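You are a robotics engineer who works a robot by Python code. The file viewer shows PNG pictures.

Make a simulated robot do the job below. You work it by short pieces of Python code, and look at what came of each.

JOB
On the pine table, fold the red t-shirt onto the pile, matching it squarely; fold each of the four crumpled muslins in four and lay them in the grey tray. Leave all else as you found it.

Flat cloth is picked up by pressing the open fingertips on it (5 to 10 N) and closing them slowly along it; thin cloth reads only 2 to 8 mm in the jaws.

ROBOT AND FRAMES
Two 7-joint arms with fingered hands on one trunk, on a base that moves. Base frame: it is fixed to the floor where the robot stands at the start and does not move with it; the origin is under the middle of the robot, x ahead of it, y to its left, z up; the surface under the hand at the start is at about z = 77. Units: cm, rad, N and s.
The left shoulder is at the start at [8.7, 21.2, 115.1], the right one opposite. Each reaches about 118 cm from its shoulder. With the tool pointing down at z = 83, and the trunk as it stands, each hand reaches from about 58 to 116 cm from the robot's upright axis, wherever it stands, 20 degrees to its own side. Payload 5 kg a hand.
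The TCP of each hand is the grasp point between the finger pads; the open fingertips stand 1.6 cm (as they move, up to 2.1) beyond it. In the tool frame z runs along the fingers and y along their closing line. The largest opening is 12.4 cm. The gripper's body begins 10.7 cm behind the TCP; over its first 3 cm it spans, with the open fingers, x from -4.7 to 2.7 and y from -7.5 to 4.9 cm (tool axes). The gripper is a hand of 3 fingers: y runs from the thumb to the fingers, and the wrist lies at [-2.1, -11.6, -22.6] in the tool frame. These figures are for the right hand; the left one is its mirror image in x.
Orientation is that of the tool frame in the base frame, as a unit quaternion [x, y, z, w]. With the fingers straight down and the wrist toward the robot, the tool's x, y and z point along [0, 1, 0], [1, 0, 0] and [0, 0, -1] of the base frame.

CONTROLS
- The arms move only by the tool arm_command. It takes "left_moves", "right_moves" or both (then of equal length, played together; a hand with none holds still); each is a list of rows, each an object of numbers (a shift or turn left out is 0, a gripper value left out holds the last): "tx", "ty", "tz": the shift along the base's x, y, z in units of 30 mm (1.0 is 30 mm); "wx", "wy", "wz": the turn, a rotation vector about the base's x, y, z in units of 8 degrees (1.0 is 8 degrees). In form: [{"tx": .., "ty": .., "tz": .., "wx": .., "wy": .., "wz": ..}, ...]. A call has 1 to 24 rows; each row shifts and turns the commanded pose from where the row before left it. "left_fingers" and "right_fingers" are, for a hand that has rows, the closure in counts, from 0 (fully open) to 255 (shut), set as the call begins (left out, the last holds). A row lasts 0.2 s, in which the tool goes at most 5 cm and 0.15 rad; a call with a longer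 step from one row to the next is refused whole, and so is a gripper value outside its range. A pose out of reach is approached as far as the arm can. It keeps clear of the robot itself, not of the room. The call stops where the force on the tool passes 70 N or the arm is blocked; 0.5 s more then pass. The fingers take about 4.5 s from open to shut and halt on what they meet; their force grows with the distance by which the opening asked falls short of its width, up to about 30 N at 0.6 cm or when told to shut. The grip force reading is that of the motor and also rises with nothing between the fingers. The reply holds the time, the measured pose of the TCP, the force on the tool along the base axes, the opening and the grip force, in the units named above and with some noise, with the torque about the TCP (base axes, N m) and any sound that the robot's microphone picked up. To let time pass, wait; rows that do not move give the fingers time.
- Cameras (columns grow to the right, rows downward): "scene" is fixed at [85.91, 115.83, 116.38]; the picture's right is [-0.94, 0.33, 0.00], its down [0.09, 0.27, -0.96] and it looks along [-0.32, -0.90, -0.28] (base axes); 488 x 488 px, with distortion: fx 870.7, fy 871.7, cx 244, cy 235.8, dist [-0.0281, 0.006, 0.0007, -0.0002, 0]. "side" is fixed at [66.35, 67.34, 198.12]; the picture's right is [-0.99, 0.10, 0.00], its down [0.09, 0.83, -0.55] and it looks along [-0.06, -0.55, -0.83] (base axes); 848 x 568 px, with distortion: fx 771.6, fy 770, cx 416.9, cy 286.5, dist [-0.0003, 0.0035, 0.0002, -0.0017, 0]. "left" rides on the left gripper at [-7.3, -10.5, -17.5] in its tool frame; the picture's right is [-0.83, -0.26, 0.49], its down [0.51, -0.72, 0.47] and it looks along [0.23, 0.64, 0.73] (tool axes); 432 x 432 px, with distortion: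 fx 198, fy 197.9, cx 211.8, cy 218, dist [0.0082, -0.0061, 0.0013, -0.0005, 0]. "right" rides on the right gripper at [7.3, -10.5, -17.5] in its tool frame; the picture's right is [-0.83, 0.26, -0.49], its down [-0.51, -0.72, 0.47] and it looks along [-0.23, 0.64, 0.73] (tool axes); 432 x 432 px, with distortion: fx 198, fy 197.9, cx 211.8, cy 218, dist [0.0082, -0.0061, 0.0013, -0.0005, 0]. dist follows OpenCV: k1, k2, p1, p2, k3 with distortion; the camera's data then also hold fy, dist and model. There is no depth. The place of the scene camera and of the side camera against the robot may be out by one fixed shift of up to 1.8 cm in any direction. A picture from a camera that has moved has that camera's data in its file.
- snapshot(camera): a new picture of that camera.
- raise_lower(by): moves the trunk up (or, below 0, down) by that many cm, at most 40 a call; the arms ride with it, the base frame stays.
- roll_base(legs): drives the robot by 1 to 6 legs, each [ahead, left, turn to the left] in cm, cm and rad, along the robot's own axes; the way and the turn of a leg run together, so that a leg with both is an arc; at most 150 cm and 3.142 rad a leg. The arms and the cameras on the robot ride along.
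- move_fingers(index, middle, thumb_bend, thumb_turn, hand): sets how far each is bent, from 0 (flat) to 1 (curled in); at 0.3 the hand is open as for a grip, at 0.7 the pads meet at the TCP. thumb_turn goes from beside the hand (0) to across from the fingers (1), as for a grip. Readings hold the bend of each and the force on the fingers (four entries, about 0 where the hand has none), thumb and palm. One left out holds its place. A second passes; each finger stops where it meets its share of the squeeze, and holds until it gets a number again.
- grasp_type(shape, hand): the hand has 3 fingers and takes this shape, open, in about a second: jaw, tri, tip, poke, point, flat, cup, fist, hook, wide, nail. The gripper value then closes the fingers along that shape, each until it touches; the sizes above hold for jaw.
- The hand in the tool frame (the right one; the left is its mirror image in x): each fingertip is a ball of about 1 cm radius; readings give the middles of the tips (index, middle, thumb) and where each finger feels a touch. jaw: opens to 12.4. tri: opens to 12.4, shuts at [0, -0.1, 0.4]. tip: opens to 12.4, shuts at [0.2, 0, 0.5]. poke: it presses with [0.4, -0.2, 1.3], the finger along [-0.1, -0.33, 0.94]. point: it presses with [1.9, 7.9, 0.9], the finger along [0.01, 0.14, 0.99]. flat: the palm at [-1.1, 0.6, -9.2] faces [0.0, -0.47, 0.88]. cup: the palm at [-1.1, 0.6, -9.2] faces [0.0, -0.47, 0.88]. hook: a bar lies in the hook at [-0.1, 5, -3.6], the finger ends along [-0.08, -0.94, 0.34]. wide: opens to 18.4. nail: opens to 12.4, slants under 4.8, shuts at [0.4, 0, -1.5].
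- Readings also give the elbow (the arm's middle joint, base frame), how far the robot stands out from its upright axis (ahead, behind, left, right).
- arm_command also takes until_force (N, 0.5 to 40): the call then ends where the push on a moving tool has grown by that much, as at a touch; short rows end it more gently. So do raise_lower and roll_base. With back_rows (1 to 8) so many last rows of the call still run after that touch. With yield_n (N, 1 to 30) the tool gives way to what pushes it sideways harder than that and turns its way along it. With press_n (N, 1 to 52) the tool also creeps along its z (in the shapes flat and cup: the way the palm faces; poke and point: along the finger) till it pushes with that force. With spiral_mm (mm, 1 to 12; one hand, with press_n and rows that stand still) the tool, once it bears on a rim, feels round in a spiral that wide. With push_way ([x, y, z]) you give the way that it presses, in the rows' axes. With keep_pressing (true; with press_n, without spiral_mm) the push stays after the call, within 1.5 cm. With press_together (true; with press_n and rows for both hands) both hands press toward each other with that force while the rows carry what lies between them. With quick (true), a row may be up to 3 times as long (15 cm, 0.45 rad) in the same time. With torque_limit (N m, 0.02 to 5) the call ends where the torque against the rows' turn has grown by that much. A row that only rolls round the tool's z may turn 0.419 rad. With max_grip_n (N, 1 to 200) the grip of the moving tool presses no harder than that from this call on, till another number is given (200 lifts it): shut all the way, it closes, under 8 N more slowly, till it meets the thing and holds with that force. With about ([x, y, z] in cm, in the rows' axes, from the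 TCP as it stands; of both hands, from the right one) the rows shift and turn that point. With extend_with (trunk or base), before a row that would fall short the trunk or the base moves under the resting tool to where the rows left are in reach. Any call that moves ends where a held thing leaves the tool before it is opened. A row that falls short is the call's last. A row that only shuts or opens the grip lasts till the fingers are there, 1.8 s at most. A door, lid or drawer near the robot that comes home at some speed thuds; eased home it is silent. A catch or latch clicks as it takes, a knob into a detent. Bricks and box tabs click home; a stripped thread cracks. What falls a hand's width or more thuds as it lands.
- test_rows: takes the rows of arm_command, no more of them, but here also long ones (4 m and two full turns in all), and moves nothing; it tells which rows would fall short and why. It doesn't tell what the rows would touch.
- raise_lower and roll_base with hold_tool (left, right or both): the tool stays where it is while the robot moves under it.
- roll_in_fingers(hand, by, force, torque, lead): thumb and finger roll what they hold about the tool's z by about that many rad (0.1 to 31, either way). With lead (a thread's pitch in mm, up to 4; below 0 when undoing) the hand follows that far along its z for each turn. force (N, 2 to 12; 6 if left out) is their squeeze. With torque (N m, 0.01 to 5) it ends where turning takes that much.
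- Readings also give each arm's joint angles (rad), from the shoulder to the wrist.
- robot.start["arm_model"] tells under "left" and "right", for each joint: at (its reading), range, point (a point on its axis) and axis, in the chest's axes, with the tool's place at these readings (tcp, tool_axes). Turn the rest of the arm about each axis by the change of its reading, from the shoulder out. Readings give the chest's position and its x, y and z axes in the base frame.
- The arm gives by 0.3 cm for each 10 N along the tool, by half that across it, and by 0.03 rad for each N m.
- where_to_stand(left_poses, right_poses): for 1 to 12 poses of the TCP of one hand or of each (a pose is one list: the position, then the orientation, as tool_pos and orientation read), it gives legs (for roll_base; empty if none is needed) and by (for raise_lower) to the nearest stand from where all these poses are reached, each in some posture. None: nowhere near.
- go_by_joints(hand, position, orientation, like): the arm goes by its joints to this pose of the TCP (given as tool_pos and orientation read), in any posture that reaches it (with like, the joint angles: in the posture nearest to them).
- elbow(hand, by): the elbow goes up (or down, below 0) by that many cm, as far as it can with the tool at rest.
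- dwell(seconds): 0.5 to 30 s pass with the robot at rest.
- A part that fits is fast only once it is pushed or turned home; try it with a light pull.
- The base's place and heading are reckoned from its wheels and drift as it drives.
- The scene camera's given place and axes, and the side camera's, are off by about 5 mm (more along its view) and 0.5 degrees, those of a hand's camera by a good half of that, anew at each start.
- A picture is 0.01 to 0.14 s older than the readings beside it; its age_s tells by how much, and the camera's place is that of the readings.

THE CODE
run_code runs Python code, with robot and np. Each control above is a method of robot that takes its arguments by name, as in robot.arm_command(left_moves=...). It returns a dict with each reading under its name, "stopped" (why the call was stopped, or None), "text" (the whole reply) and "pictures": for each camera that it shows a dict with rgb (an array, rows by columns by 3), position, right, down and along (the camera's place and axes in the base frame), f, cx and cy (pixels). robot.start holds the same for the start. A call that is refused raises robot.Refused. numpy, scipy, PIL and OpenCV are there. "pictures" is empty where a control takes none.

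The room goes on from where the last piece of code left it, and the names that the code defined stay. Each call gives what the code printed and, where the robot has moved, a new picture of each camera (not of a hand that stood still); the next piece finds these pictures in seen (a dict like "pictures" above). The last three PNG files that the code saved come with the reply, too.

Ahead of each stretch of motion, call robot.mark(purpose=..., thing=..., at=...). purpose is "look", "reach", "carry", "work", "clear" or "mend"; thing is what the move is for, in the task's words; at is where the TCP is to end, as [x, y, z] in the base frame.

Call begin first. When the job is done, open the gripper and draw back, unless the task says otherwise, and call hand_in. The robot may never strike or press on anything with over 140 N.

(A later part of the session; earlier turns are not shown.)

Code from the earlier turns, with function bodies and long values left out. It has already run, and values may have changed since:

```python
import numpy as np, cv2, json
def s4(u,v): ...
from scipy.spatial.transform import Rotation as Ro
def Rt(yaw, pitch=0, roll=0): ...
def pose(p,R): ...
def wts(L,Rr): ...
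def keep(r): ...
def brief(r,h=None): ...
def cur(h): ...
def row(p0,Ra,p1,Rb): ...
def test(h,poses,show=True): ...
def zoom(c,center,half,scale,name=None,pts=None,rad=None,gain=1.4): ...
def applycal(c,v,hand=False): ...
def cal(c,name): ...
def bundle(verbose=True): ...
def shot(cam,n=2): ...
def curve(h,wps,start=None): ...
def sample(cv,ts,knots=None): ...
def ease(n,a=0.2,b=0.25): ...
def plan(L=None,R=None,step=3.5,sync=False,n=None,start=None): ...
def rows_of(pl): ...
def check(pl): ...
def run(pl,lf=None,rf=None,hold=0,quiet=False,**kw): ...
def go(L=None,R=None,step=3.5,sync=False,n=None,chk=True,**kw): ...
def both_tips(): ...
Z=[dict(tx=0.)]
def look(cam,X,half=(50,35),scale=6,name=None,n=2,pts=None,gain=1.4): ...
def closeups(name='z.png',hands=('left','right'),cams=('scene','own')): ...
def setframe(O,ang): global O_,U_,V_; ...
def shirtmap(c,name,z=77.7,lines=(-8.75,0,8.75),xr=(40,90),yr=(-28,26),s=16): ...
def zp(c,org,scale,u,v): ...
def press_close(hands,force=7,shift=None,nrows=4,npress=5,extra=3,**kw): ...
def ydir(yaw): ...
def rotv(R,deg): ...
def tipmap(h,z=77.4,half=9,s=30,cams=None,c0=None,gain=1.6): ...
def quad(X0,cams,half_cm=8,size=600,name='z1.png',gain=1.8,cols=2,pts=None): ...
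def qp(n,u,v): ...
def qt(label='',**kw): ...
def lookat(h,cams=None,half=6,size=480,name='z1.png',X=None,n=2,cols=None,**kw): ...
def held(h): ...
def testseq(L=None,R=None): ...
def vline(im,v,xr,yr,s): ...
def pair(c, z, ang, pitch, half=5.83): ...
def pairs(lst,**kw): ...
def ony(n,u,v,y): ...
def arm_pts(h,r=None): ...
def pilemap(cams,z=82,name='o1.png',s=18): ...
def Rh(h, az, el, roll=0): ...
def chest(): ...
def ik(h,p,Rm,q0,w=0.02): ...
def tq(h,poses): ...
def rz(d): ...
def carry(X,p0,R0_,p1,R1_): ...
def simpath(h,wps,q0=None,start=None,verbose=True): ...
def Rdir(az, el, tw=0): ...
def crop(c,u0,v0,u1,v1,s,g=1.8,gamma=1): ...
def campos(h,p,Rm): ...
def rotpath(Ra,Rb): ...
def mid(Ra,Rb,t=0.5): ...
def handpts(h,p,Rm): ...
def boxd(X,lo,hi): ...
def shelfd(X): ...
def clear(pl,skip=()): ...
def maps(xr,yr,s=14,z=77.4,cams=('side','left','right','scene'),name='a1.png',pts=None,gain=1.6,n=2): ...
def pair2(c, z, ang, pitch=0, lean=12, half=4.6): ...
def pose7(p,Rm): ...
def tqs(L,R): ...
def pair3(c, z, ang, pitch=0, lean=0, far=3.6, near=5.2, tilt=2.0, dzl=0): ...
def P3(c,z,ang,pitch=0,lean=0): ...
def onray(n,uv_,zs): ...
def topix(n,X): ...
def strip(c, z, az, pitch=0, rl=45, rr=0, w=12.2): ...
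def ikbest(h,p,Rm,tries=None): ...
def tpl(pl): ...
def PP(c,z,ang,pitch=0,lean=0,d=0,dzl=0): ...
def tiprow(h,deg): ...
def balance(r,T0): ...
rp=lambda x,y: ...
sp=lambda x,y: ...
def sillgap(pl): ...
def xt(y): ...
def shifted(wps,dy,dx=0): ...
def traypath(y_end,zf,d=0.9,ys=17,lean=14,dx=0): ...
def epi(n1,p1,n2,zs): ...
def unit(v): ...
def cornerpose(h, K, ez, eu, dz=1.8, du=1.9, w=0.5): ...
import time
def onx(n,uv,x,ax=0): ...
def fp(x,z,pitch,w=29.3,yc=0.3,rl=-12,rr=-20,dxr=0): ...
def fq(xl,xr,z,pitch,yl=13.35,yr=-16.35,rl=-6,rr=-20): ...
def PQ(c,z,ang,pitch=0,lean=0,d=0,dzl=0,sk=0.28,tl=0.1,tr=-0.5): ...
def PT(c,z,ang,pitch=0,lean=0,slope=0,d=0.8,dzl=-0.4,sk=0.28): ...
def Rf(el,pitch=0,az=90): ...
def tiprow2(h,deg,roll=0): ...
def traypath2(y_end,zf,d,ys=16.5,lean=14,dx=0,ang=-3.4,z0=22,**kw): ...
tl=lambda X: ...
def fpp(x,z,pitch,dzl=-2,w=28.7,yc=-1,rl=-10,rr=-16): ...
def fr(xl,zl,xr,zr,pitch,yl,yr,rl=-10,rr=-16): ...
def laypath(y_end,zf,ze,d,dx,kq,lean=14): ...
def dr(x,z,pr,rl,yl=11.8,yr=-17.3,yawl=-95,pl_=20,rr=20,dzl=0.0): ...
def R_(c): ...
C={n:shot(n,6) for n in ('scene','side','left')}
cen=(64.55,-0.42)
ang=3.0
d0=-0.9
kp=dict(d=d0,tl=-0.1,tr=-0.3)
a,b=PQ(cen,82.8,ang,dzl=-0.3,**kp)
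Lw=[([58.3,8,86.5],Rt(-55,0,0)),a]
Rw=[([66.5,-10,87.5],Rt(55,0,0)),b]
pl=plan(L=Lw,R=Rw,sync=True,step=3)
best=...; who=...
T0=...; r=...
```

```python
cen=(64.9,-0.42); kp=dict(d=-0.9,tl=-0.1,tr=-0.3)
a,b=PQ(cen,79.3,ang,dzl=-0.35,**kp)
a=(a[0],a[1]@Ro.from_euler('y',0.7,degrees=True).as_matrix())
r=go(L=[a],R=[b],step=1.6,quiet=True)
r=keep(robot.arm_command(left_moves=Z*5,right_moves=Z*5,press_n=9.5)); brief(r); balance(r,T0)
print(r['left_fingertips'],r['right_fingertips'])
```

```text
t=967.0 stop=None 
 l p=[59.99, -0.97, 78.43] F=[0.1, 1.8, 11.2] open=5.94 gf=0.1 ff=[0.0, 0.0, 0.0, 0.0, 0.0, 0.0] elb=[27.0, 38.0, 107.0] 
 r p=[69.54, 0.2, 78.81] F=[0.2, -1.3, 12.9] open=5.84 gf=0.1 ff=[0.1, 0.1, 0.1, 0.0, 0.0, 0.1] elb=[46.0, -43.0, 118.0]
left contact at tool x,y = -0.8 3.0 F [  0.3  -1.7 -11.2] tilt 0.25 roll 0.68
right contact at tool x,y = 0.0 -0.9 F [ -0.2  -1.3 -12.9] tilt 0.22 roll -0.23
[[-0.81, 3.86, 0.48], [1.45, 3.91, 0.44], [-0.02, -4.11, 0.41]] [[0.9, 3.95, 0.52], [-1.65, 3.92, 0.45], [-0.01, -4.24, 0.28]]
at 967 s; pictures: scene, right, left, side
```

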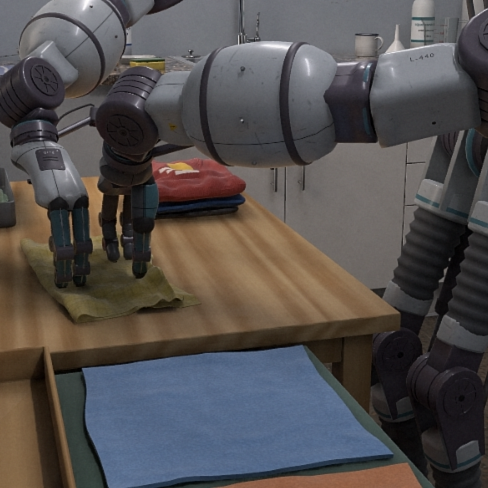

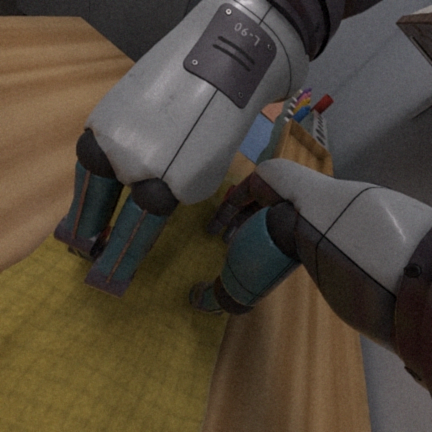

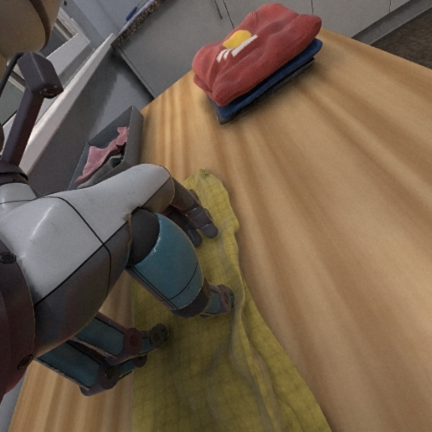

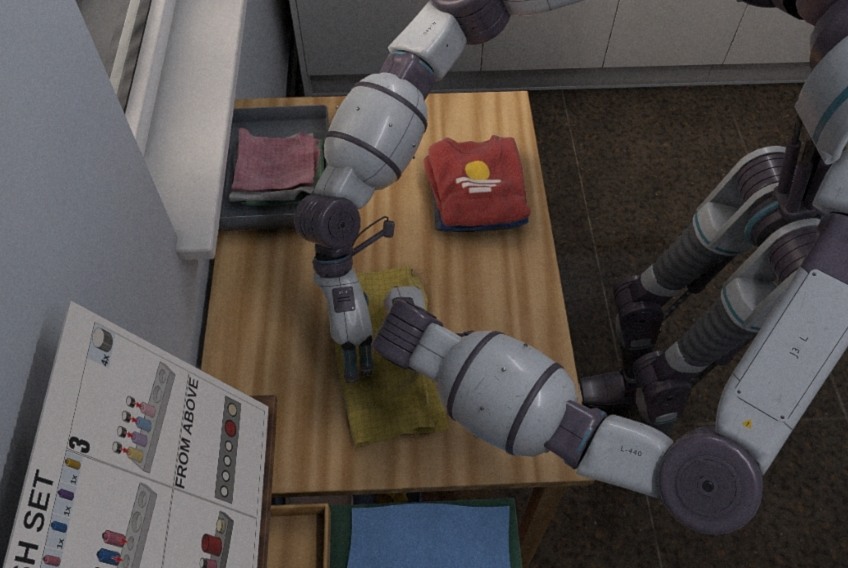

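```python
r=keep(robot.arm_command(left_moves=[tiprow2('left',-0.55,-0.3)]+Z,right_moves=[tiprow('right',0.45)]+Z,press_n=9.5)); brief(r); balance(r,T0)
```

```text
t=968.0 stop=None 
 l p=[59.95, -0.95, 78.42] F=[-1.4, 1.4, 6.3] open=5.97 gf=0.0 ff=[0.1, 0.0, 0.0, 0.0, 0.1, 0.1] elb=[27.0, 38.0, 107.0] 
 r p=[69.52, 0.17, 78.86] F=[-0.1, 0.1, 7.4] open=6.04 gf=0.1 ff=[0.1, 0.1, 0.0, 0.0, 0.0, 0.0] elb=[46.0, -43.0, 118.0]
left contact at tool x,y = -0.6 3.4 F [-1.3 -1.4 -6.3] tilt 0.47 roll 0.45
right contact at tool x,y = 0.0 -0.5 F [ 0.1  0.1 -7.4] tilt -0.12 roll -0.23
at 968 s; pictures: scene, side
```

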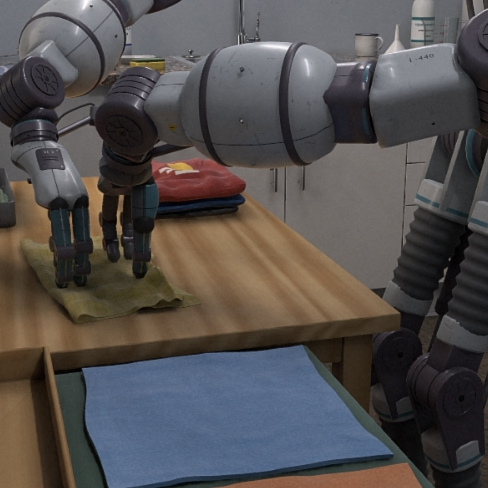

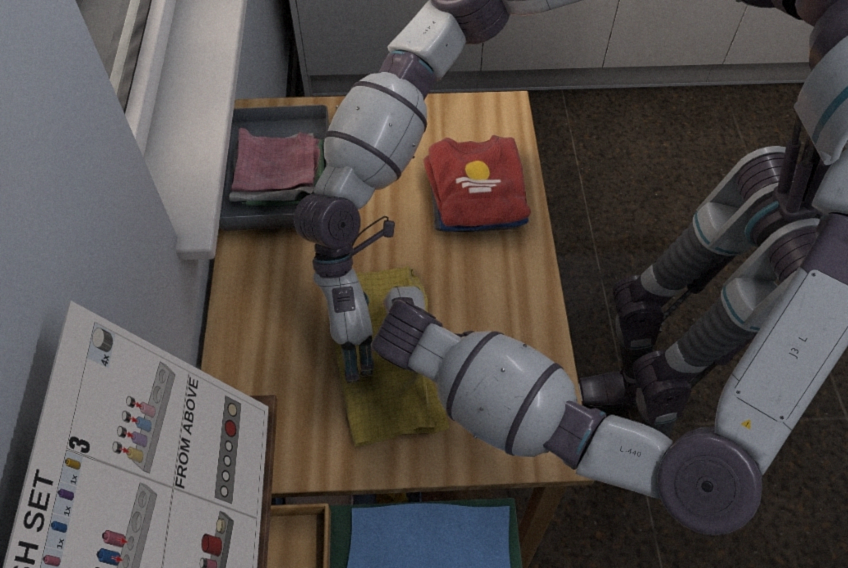

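```python
r=keep(robot.arm_command(left_moves=[tiprow2('left',-0.7,0)]+Z*2,right_moves=[tiprow('right',0.25)]+Z*2,press_n=9.5)); brief(r); balance(r,T0)
```

```text
t=968.8 stop=None 
 l p=[59.95, -0.96, 78.44] F=[-1.6, 1.2, 11.6] open=6.01 gf=0.1 ff=[0.0, 0.0, 0.1, 0.1, 0.4, 0.0] elb=[27.0, 38.0, 107.0] 
 r p=[69.49, 0.24, 78.86] F=[-1.3, 0.7, 10.3] open=5.91 gf=0.2 ff=[0.3, 0.0, 0.1, 0.0, 0.0, 0.0] elb=[45.0, -42.0, 118.0]
left contact at tool x,y = 0.2 -3.4 F [ -1.4  -1.2 -11.6] tilt 0.58 roll 0.44
right contact at tool x,y = 0.0 3.2 F [  1.2   0.8 -10.3] tilt 0.11 roll -0.23
at 969 s; pictures: scene, side
```

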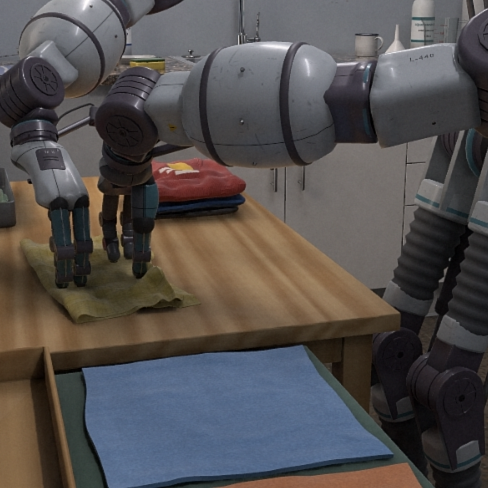

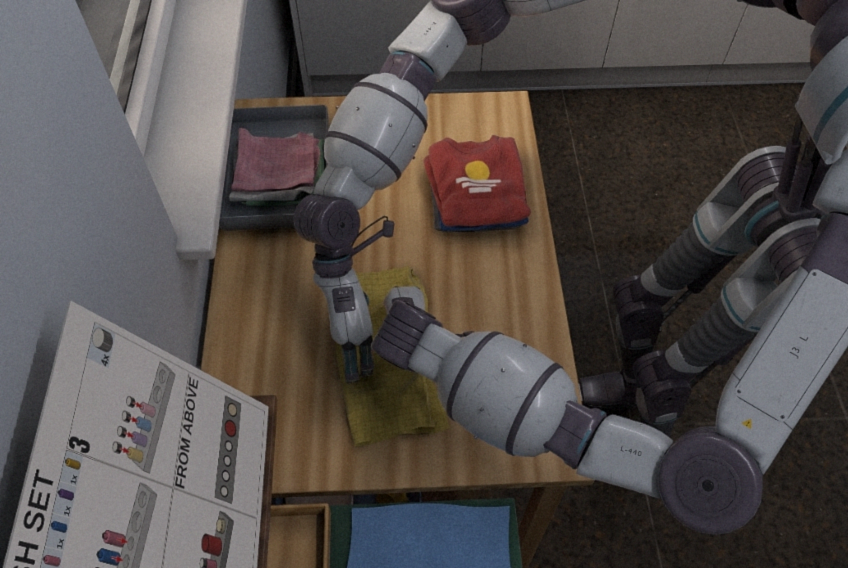

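```python
r=keep(robot.arm_command(left_moves=[tiprow2('left',0.42,0)]+Z,right_moves=[tiprow('right',-0.15)]+Z,press_n=9.5)); balance(r,T0)
r=keep(robot.arm_command(left_moves=Z*9,right_moves=Z*9,press_n=9.5,left_fingers=255,right_fingers=255)); brief(r)
print(r['left_fingertips'],r['right_fingertips'])
C={n:shot(n,4) for n in ('scene','side','left','right')}
quad([63,0,79],C,11,700,'q.png',gain=2.6)
```

```text
left contact at tool x,y = 0.4 0.3 F [-1.1 -0.6 -6.6] tilt 0.24 roll 0.45
right contact at tool x,y = 0.4 4.6 F [ 1.7 -0.1 -8.1] tilt -0.01 roll -0.23
t=974.7 stop=None 
 l p=[60.01, -0.98, 78.48] F=[-0.3, 0.1, 8.3] open=0.00 gf=29.7 ff=[0.0, 0.0, 0.0, 0.0, 0.0, 0.0] elb=[27.0, 38.0, 107.0] 
 r p=[69.55, 0.25, 78.87] F=[-0.3, 0.0, 9.4] open=0.00 gf=29.7 ff=[1.9, 0.1, 0.1, 0.0, 0.9, 0.0] elb=[46.0, -42.0, 118.0]
[[-0.71, 0.61, 0.56], [1.56, 0.24, 0.51], [0.16, -1.23, 0.39]] [[0.99, 0.58, 0.57], [-1.76, -0.03, 0.4], [0.08, -1.22, 0.37]]
at 975 s; pictures: scene, right, left, side, q.png
```

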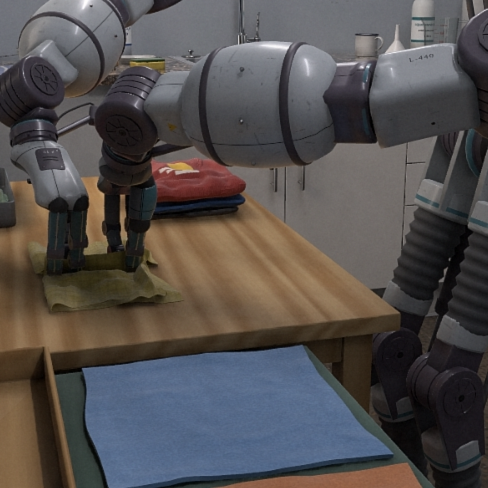

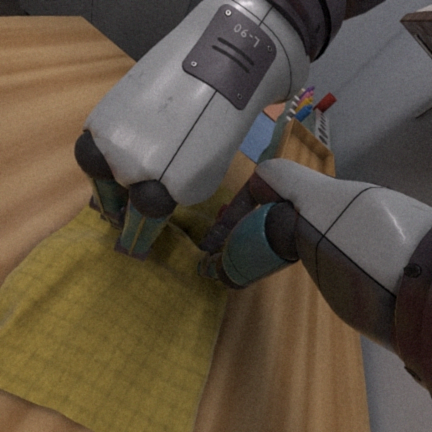

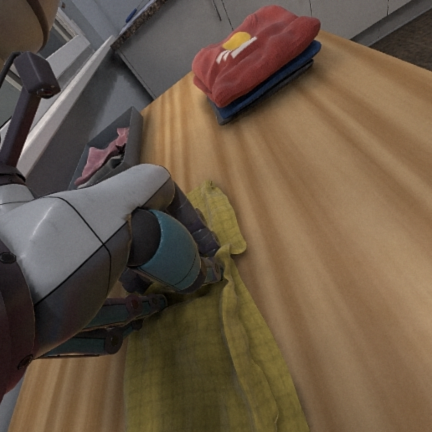

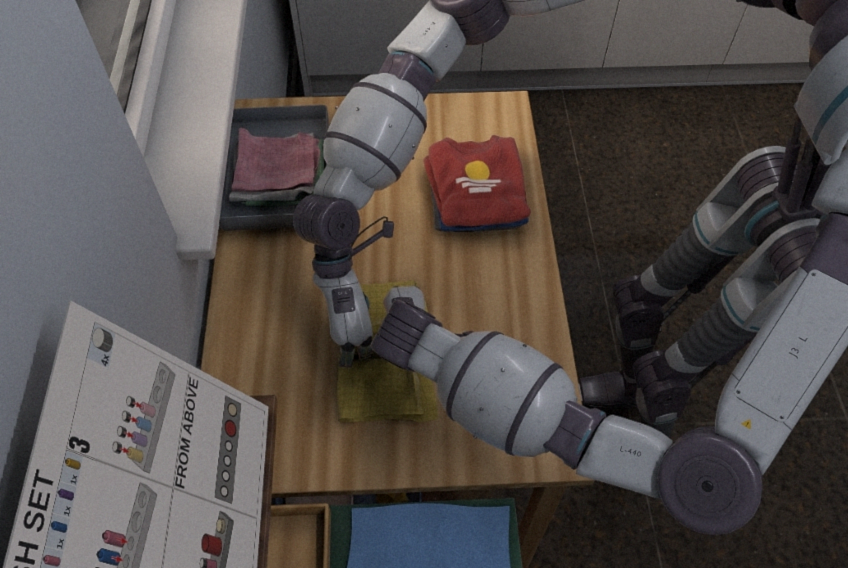

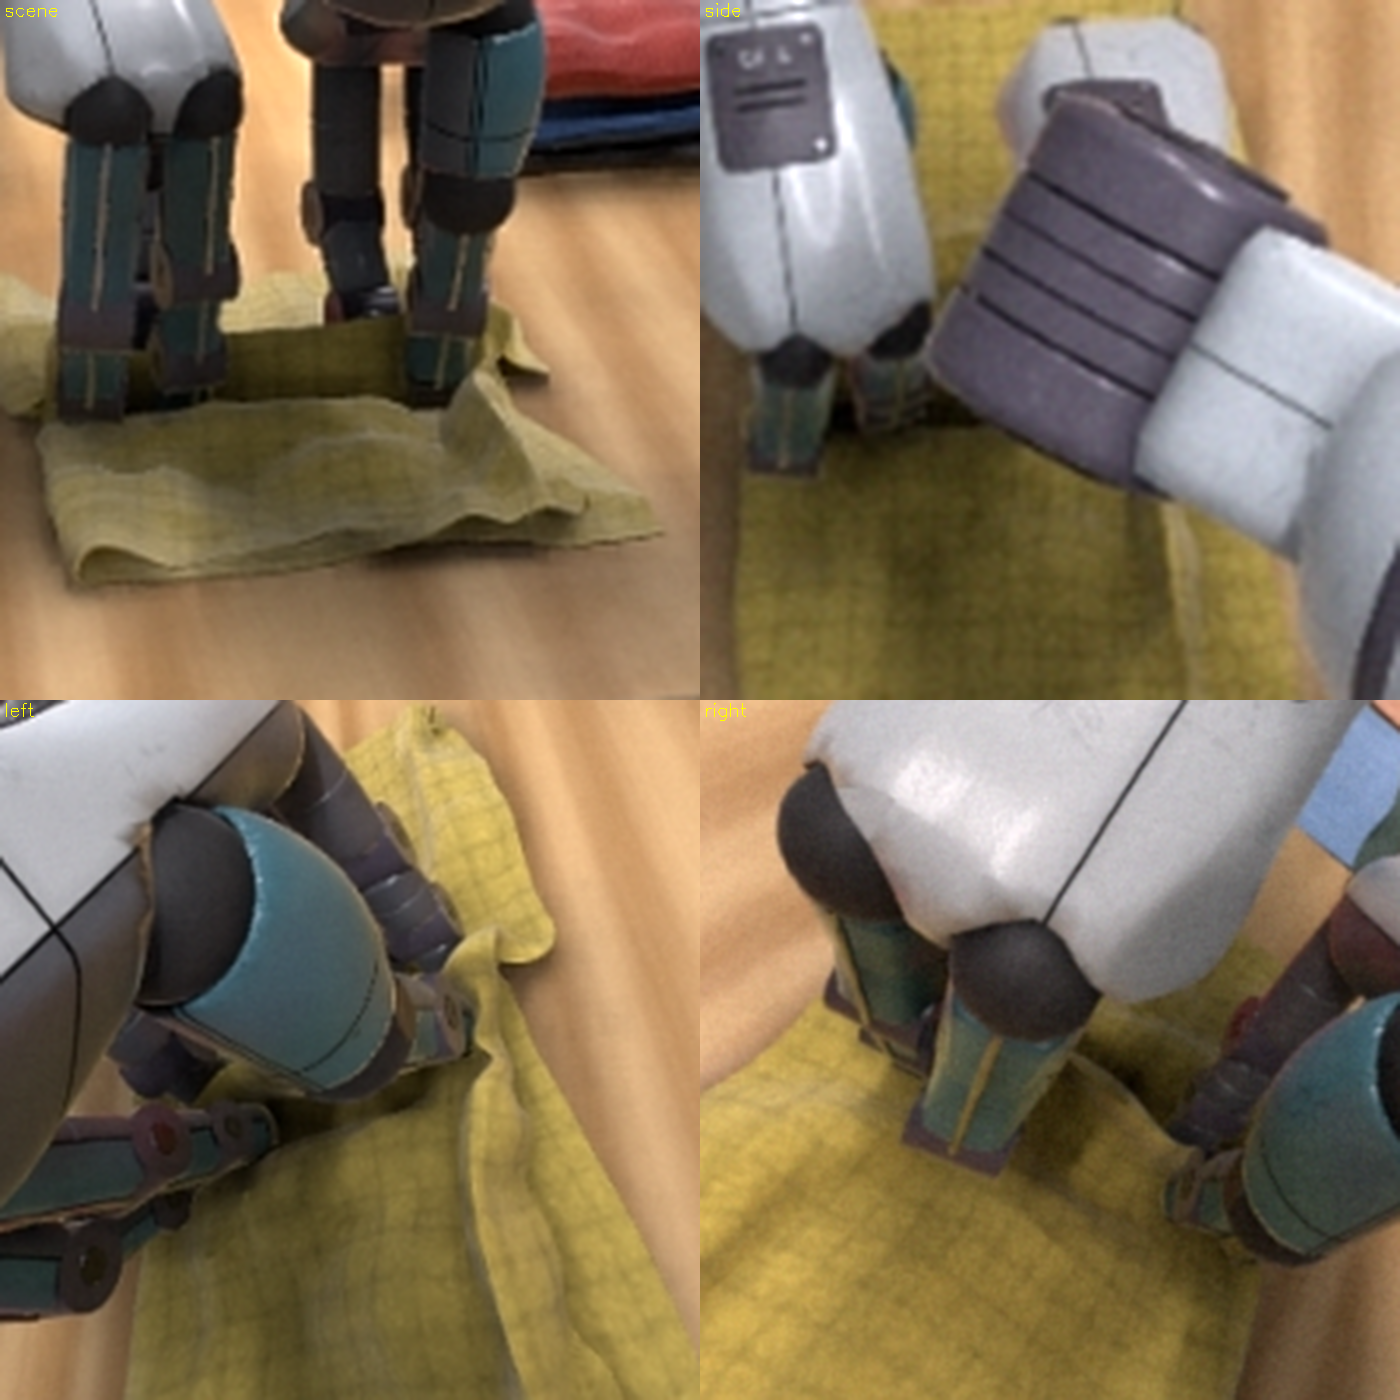

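```python
d1=-0.3; kq=dict(tl=0,tr=-0.3,dzl=-0.1)
a,b=PQ(cen,84,ang,d=d1,**kq)
robot.mark(purpose='work',thing='yellow muslin (second fold)',at=[59.6,-6.5,99])
r=go(L=[a],R=[b],step=1.6)
C={n:shot(n,4) for n in ('scene','side','left','right')}
quad([62,0,80],C,12,700,'q.png',gain=2.6)
```

```text
t=976.7 stop=None 
 l p=[60.28, -0.81, 83.46] F=[-1.2, 0.9, 1.1] open=0.00 gf=29.4 ff=[0.1, 0.0, 0.0, 0.1, 0.0, 0.1] elb=[28.0, 39.0, 109.0] 
 r p=[69.26, -0.02, 83.5] F=[-0.4, 0.1, 0.7] open=0.00 gf=30.3 ff=[0.0, 0.0, 0.0, 0.0, 0.0, 0.0] elb=[46.0, -44.0, 121.0]
at 977 s; pictures: scene, right, left, side, q.png
```

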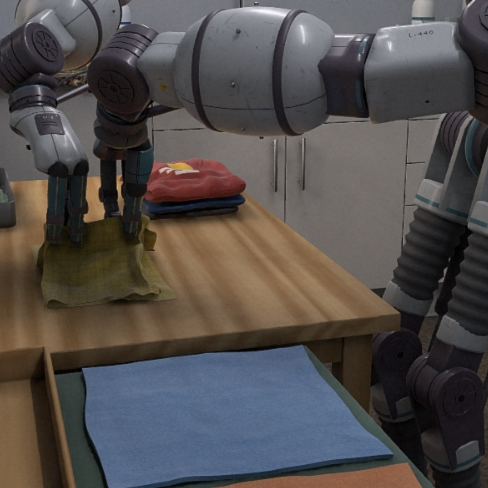

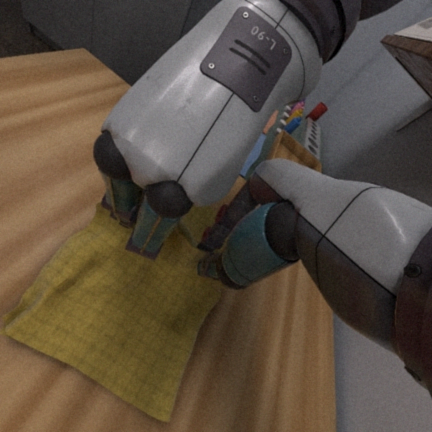

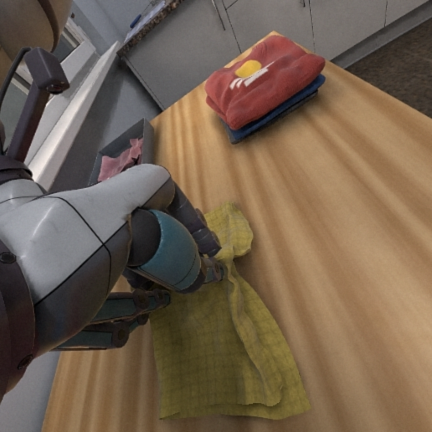

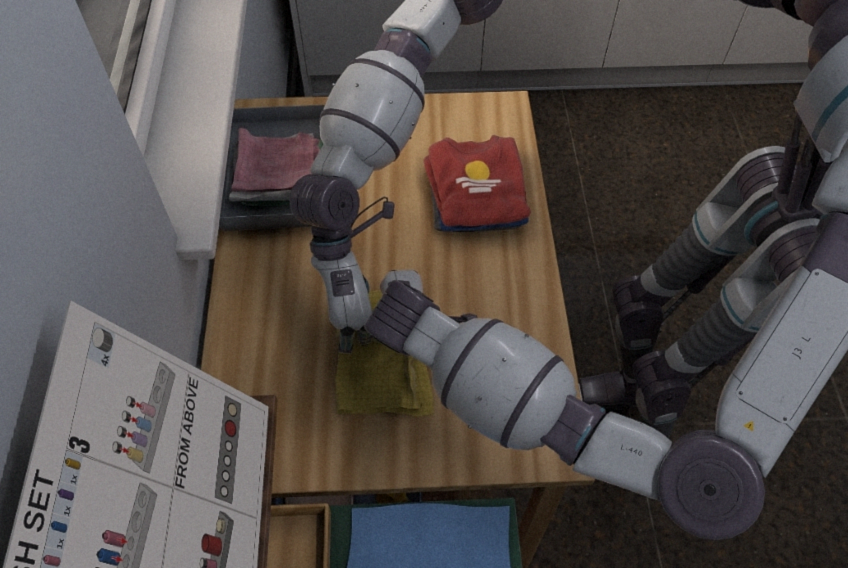

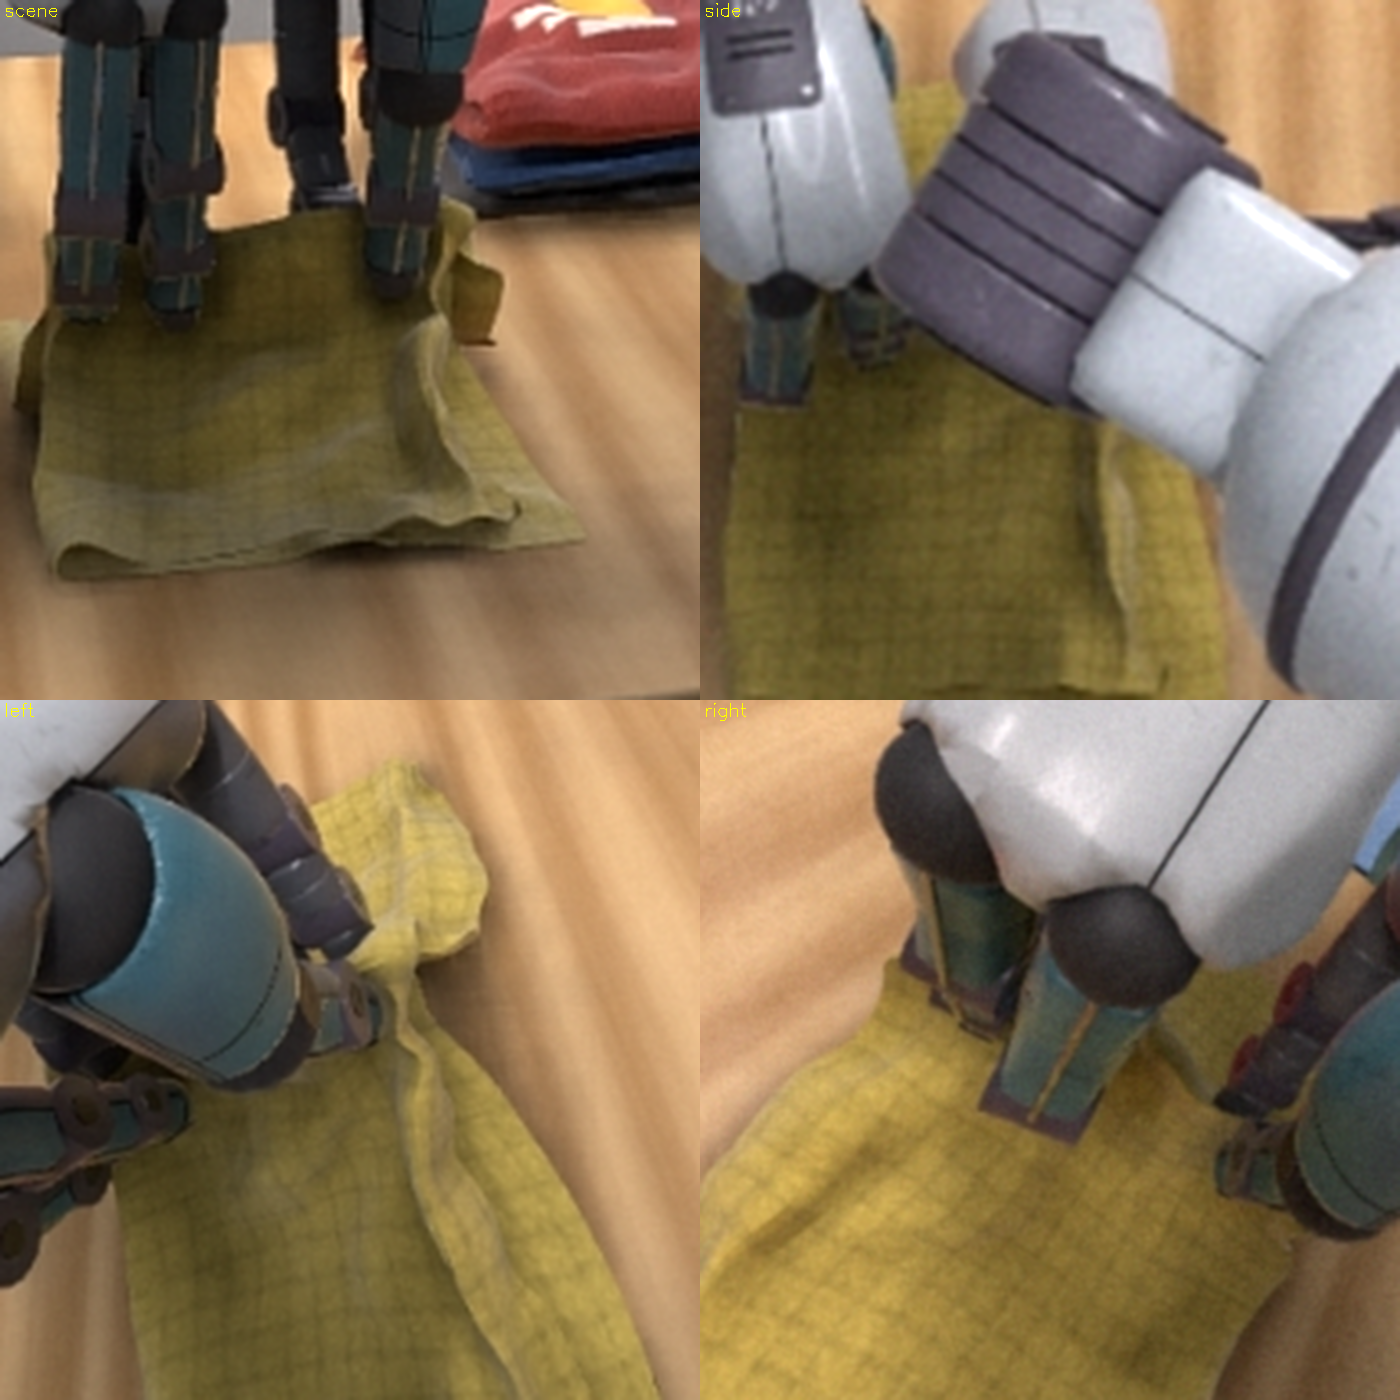

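```python
W=[PQ((64.9,-1),92,ang-1,d=d1,**kq),PQ((64.5,-6.5),99,0,d=d1,**kq)]
r=go(L=[w[0] for w in W],R=[w[1] for w in W],step=2.5,sync=True); time.sleep(3)
C={n:shot(n,5) for n in ('scene','side','left','right')}
quad([64,-6.5,91],C,13,700,'q.png',gain=2.6)
maps((68,98),(-64,-26),s=20,z=81.5,cams=('side','left'),name='a1.png',n=4)
```

```text
t=979.2 stop=None 
 l p=[59.8, -6.78, 98.82] F=[-1.3, 0.9, 0.5] open=0.00 gf=30.1 ff=[0.1, 0.0, 0.0, 0.0, 0.1, 0.0] elb=[33.0, 37.0, 113.0] 
 r p=[68.8, -6.21, 98.93] F=[-0.8, 0.1, 0.7] open=0.00 gf=30.1 ff=[0.1, 0.0, 0.0, 0.1, 0.0, 0.1] elb=[45.0, -53.0, 130.0]
at 980 s; pictures: scene, right, left, side, q.png, a1.png
```

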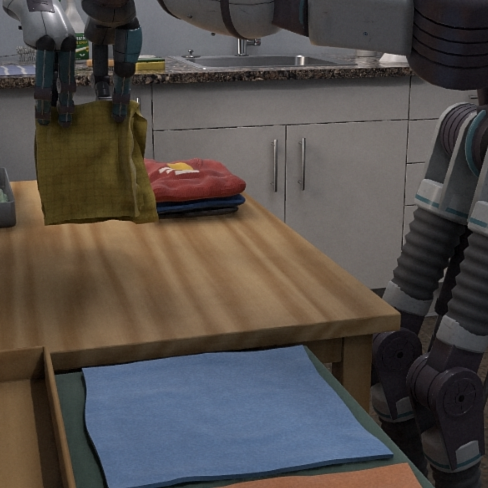

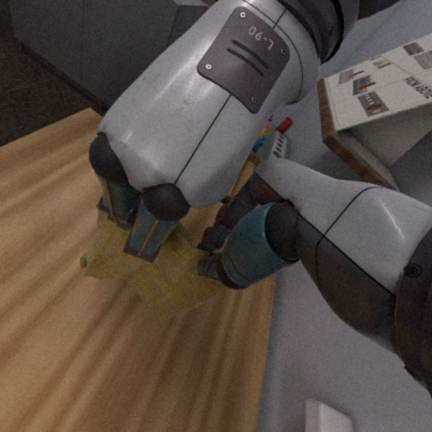

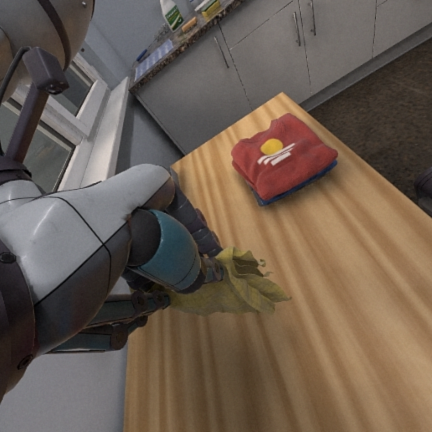

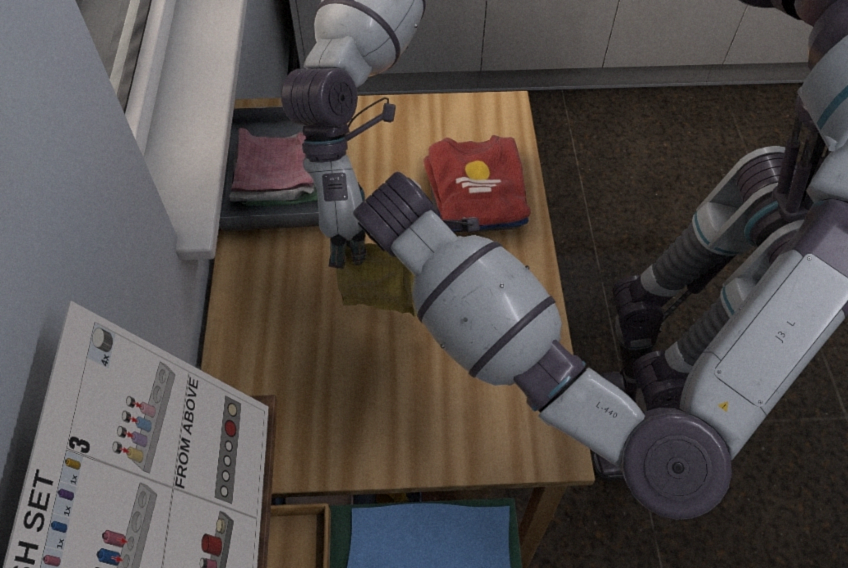

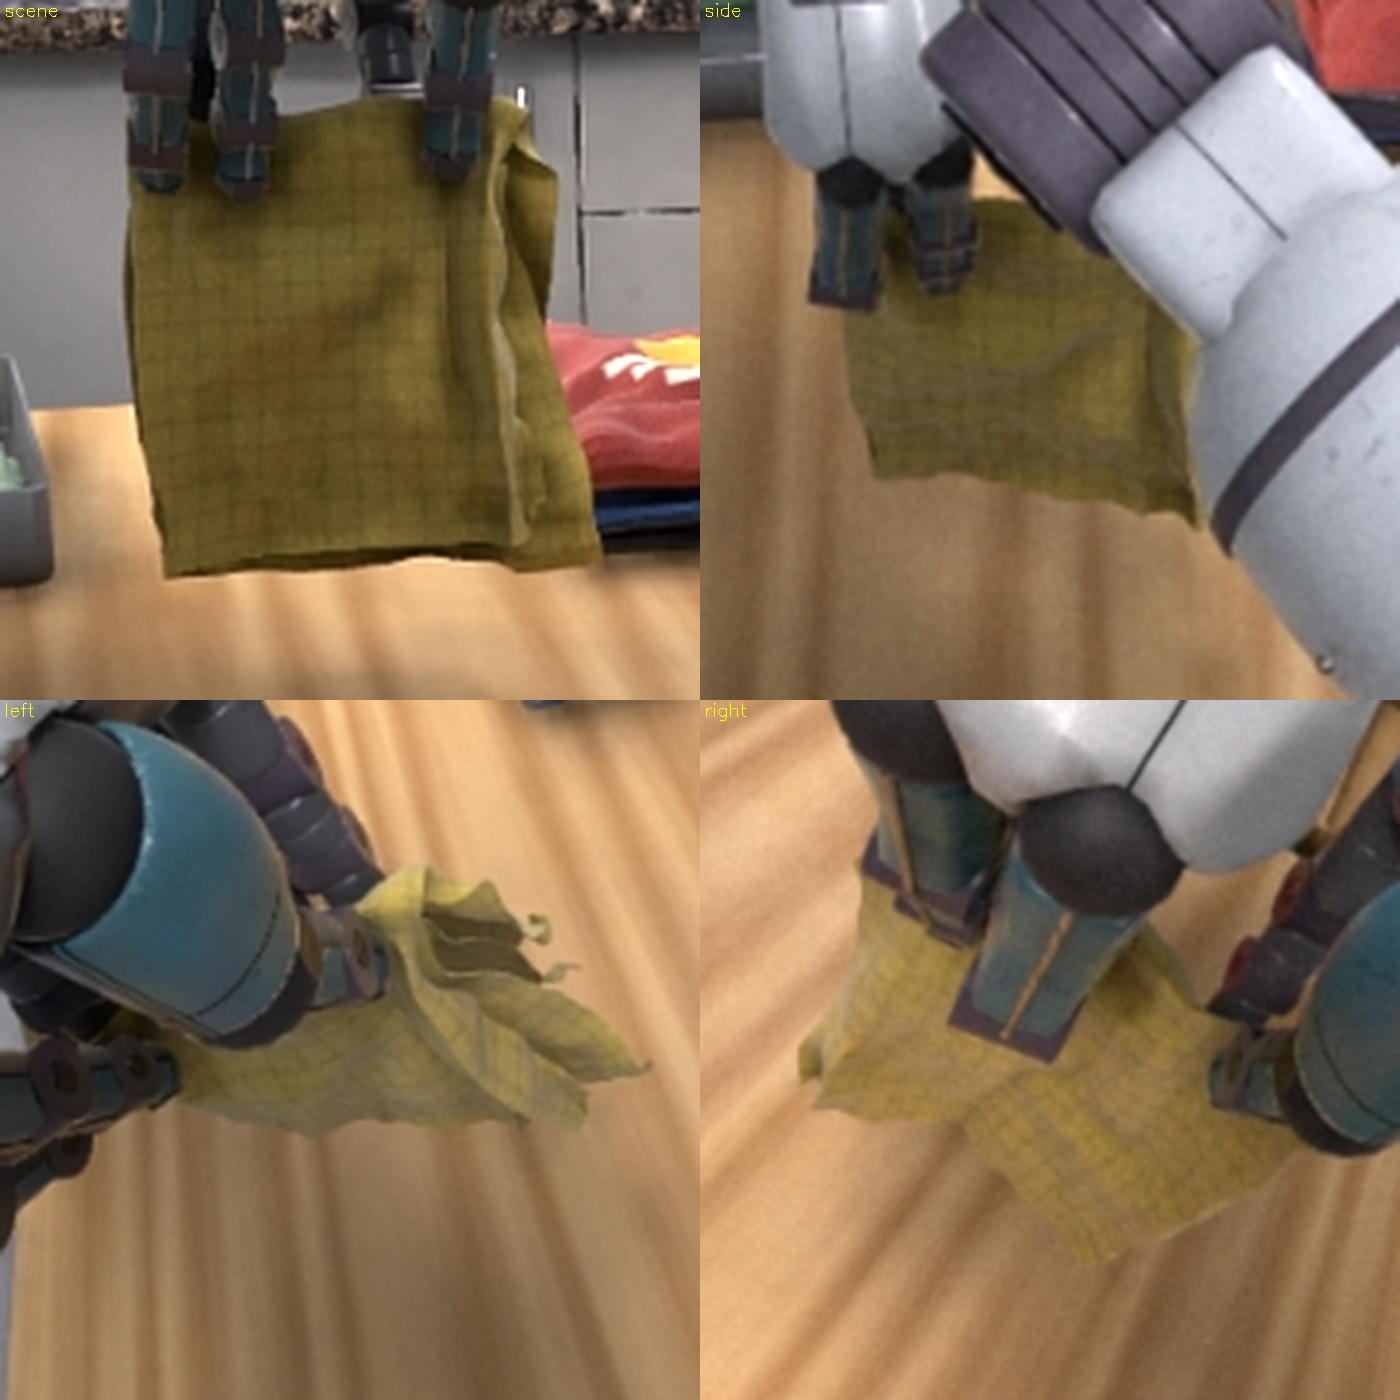

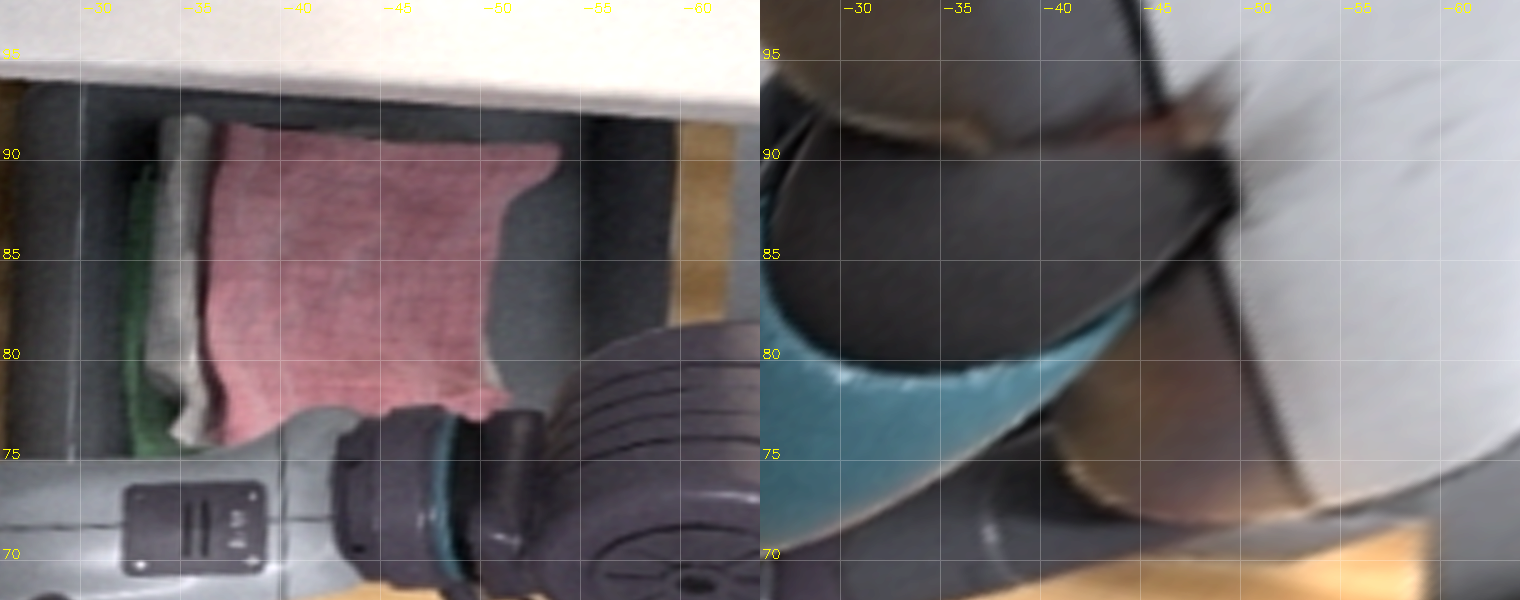

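```python
for p in [(128,110),(125,290),(165,577),(525,105),(557,175),(600,565),(400,558)]: print(p,onx('scene',p,-6.5,1))
qt('bl',scene=(165,572),side=(875,478))
C={n:shot(n,8) for n in ('scene','side')}
quad([83,-43,81],C,13,800,'q.png',gain=2.4)
```

```text
(128, 110) [ 71.7  -6.5 100.2]
(125, 290) [72.2 -6.5 93.8]
(165, 577) [71.3 -6.5 83.1]
(525, 105) [57.3 -6.5 99.8]
(557, 175) [56.2 -6.5 97.2]
(600, 565) [54.9 -6.5 82.1]
(400, 558) [62.6 -6.5 83.1]
bl [71.26 -6.73 83.2 ] [0.04 0.04]
at 980 s; pictures: q.png
```

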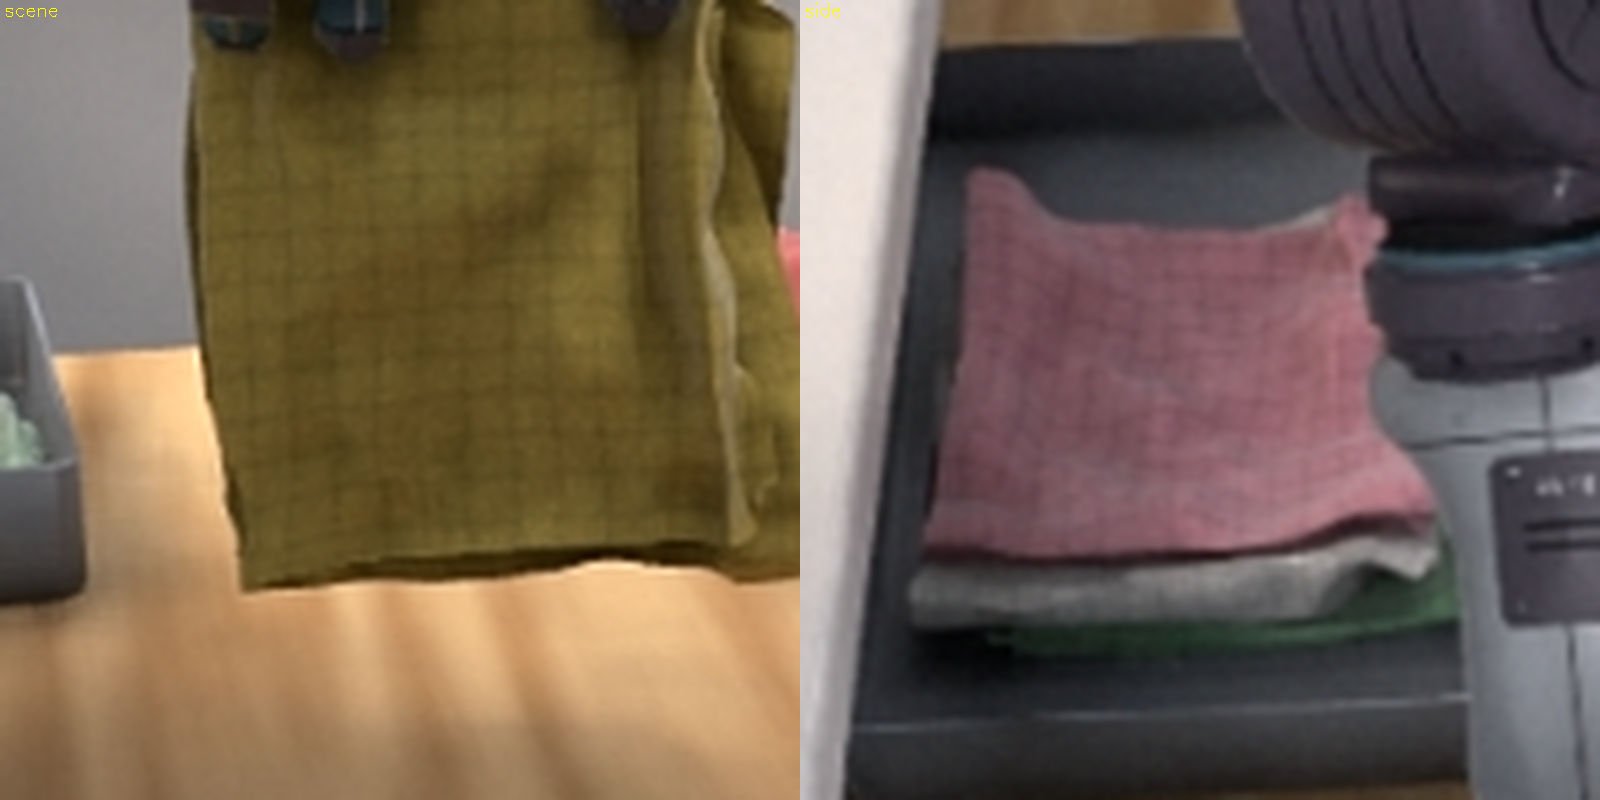

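```python
for dx in (0.2,-0.2,-0.6):
    s1,s2=laypath(-41.2,80.2,86,d1,dx,kq)
    Wl=[(-57,94.6,24),(-53,93.1,28),(-48.5,91.3,32),(-44.2,88.8,36),(-41,86.0,38)]
    s2=[PQ((xt(y)+dx,y),z,-3.4,p,14,d=d1,**kq) for y,z,p in Wl]
    W=s1+s2
    pl=plan(L=[w[0] for w in W],R=[w[1] for w in W],sync=True,step=3); print(dx,tpl(pl),sillgap(pl))
clear(pl)
simpath('left',[w[0] for w in W]); simpath('right',[w[1] for w in W]);
```

```text
0.2 OK (0.4, 'right', 32, (-3.7, 2, -3))
-0.2 OK (0.8, 'right', 32, (-3.7, 2, -3))
-0.6 OK (1.2, 'right', 32, (-3.7, 2, -3))
left {'sill': (7.4, 'wrist', 36)}
right {'sill': (0.6, 'body', 36), 'wall': (6.4, 'wrist', 36)}
l [ 65.3 -23.  103.6] e=0.00 q [ 1.18  0.4  -0.99  1.66  1.39 -1.22 -0.65] elb [ 41.  25. 113.] wr [ 66.  -9. 125.]
l [ 74.1 -43.9 103.6] e=0.00 q [ 1.34  0.01 -1.13  1.14  1.4  -1.   -0.78] elb [ 46.   7. 118.] wr [ 73. -28. 124.]
l [ 76.5 -56.4 101.1] e=0.00 q [ 1.38 -0.24 -1.19  0.75  1.62 -0.76 -1.05] elb [ 45.  -5. 120.] wr [ 75. -38. 119.]
l [ 76.8 -57.9  97.6] e=0.00 q [ 1.32 -0.29 -1.14  0.64  1.66 -0.71 -1.21] elb [ 43.  -7. 118.] wr [ 75. -39. 114.]
l [ 76.8 -57.   94.5] e=0.00 q [ 1.27 -0.28 -1.1   0.61  1.7  -0.7  -1.32] elb [ 42.  -7. 116.] wr [ 75. -37. 110.]
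l [ 77.1 -53.   93. ] e=0.00 q [ 1.2  -0.19 -1.06  0.73  1.74 -0.7  -1.38] elb [ 42.  -3. 113.] wr [ 75. -32. 107.]
l [ 77.3 -48.5  91.2] e=0.00 q [ 1.13 -0.11 -0.99  0.8   1.8  -0.73 -1.48] elb [ 41.   1. 109.] wr [ 75. -27. 104.]
l [ 77.6 -44.2  88.7] e=0.00 q [ 1.06 -0.06 -0.91  0.81  1.88 -0.78 -1.62] elb [ 40.   4. 107.] wr [ 76. -22. 100.]
l [ 77.8 -41.   85.9] e=0.00 q [ 1.02 -0.04 -0.85  0.77  1.93 -0.83 -1.73] elb [ 39.   5. 105.] wr [ 76. -18.  96.]
r [ 74.4 -23.  103.7] e=0.00 q [ 1.72  0.7  -1.67  1.51  1.86 -0.98 -0.86] elb [ 41. -61. 134.] wr [ 74. -32. 127.]
r [ 83.1 -43.9 103.7] e=0.00 q [ 1.7   0.77 -1.62  1.15  1.94 -1.14 -1.3 ] elb [ 39. -64. 133.] wr [ 81. -51. 128.]
r [ 85.5 -56.4 101.2] e=0.00 q [ 1.68  0.78 -1.65  0.96  1.89 -1.17 -1.52] elb [ 39. -64. 133.] wr [ 82. -60. 126.]
r [ 85.8 -57.9  97.7] e=0.00 q [ 1.65  0.76 -1.67  0.93  1.85 -1.13 -1.54] elb [ 39. -64. 131.] wr [ 82. -60. 123.]
r [ 85.8 -57.   94.6] e=0.00 q [ 1.62  0.74 -1.7   0.92  1.82 -1.09 -1.52] elb [ 40. -63. 130.] wr [ 82. -58. 120.]
r [ 86.1 -53.   93.1] e=0.00 q [ 1.63  0.69 -1.75  0.97  1.73 -1.06 -1.4 ] elb [ 41. -61. 130.] wr [ 83. -52. 118.]
r [ 86.3 -48.5  91.3] e=0.00 q [ 1.64  0.62 -1.8   0.99  1.65 -1.04 -1.28] elb [ 43. -58. 130.] wr [ 83. -46. 116.]
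r [ 86.6 -44.2  88.8] e=0.00 q [ 1.62  0.54 -1.85  0.98  1.58 -1.03 -1.18] elb [ 44. -55. 129.] wr [ 83. -40. 114.]
r [ 86.8 -41.   86. ] e=0.00 q [ 1.6   0.46 -1.87  0.93  1.55 -1.01 -1.13] elb [ 46. -51. 127.] wr [ 84. -36. 111.]
at 980 s; pictures: scene, side
```

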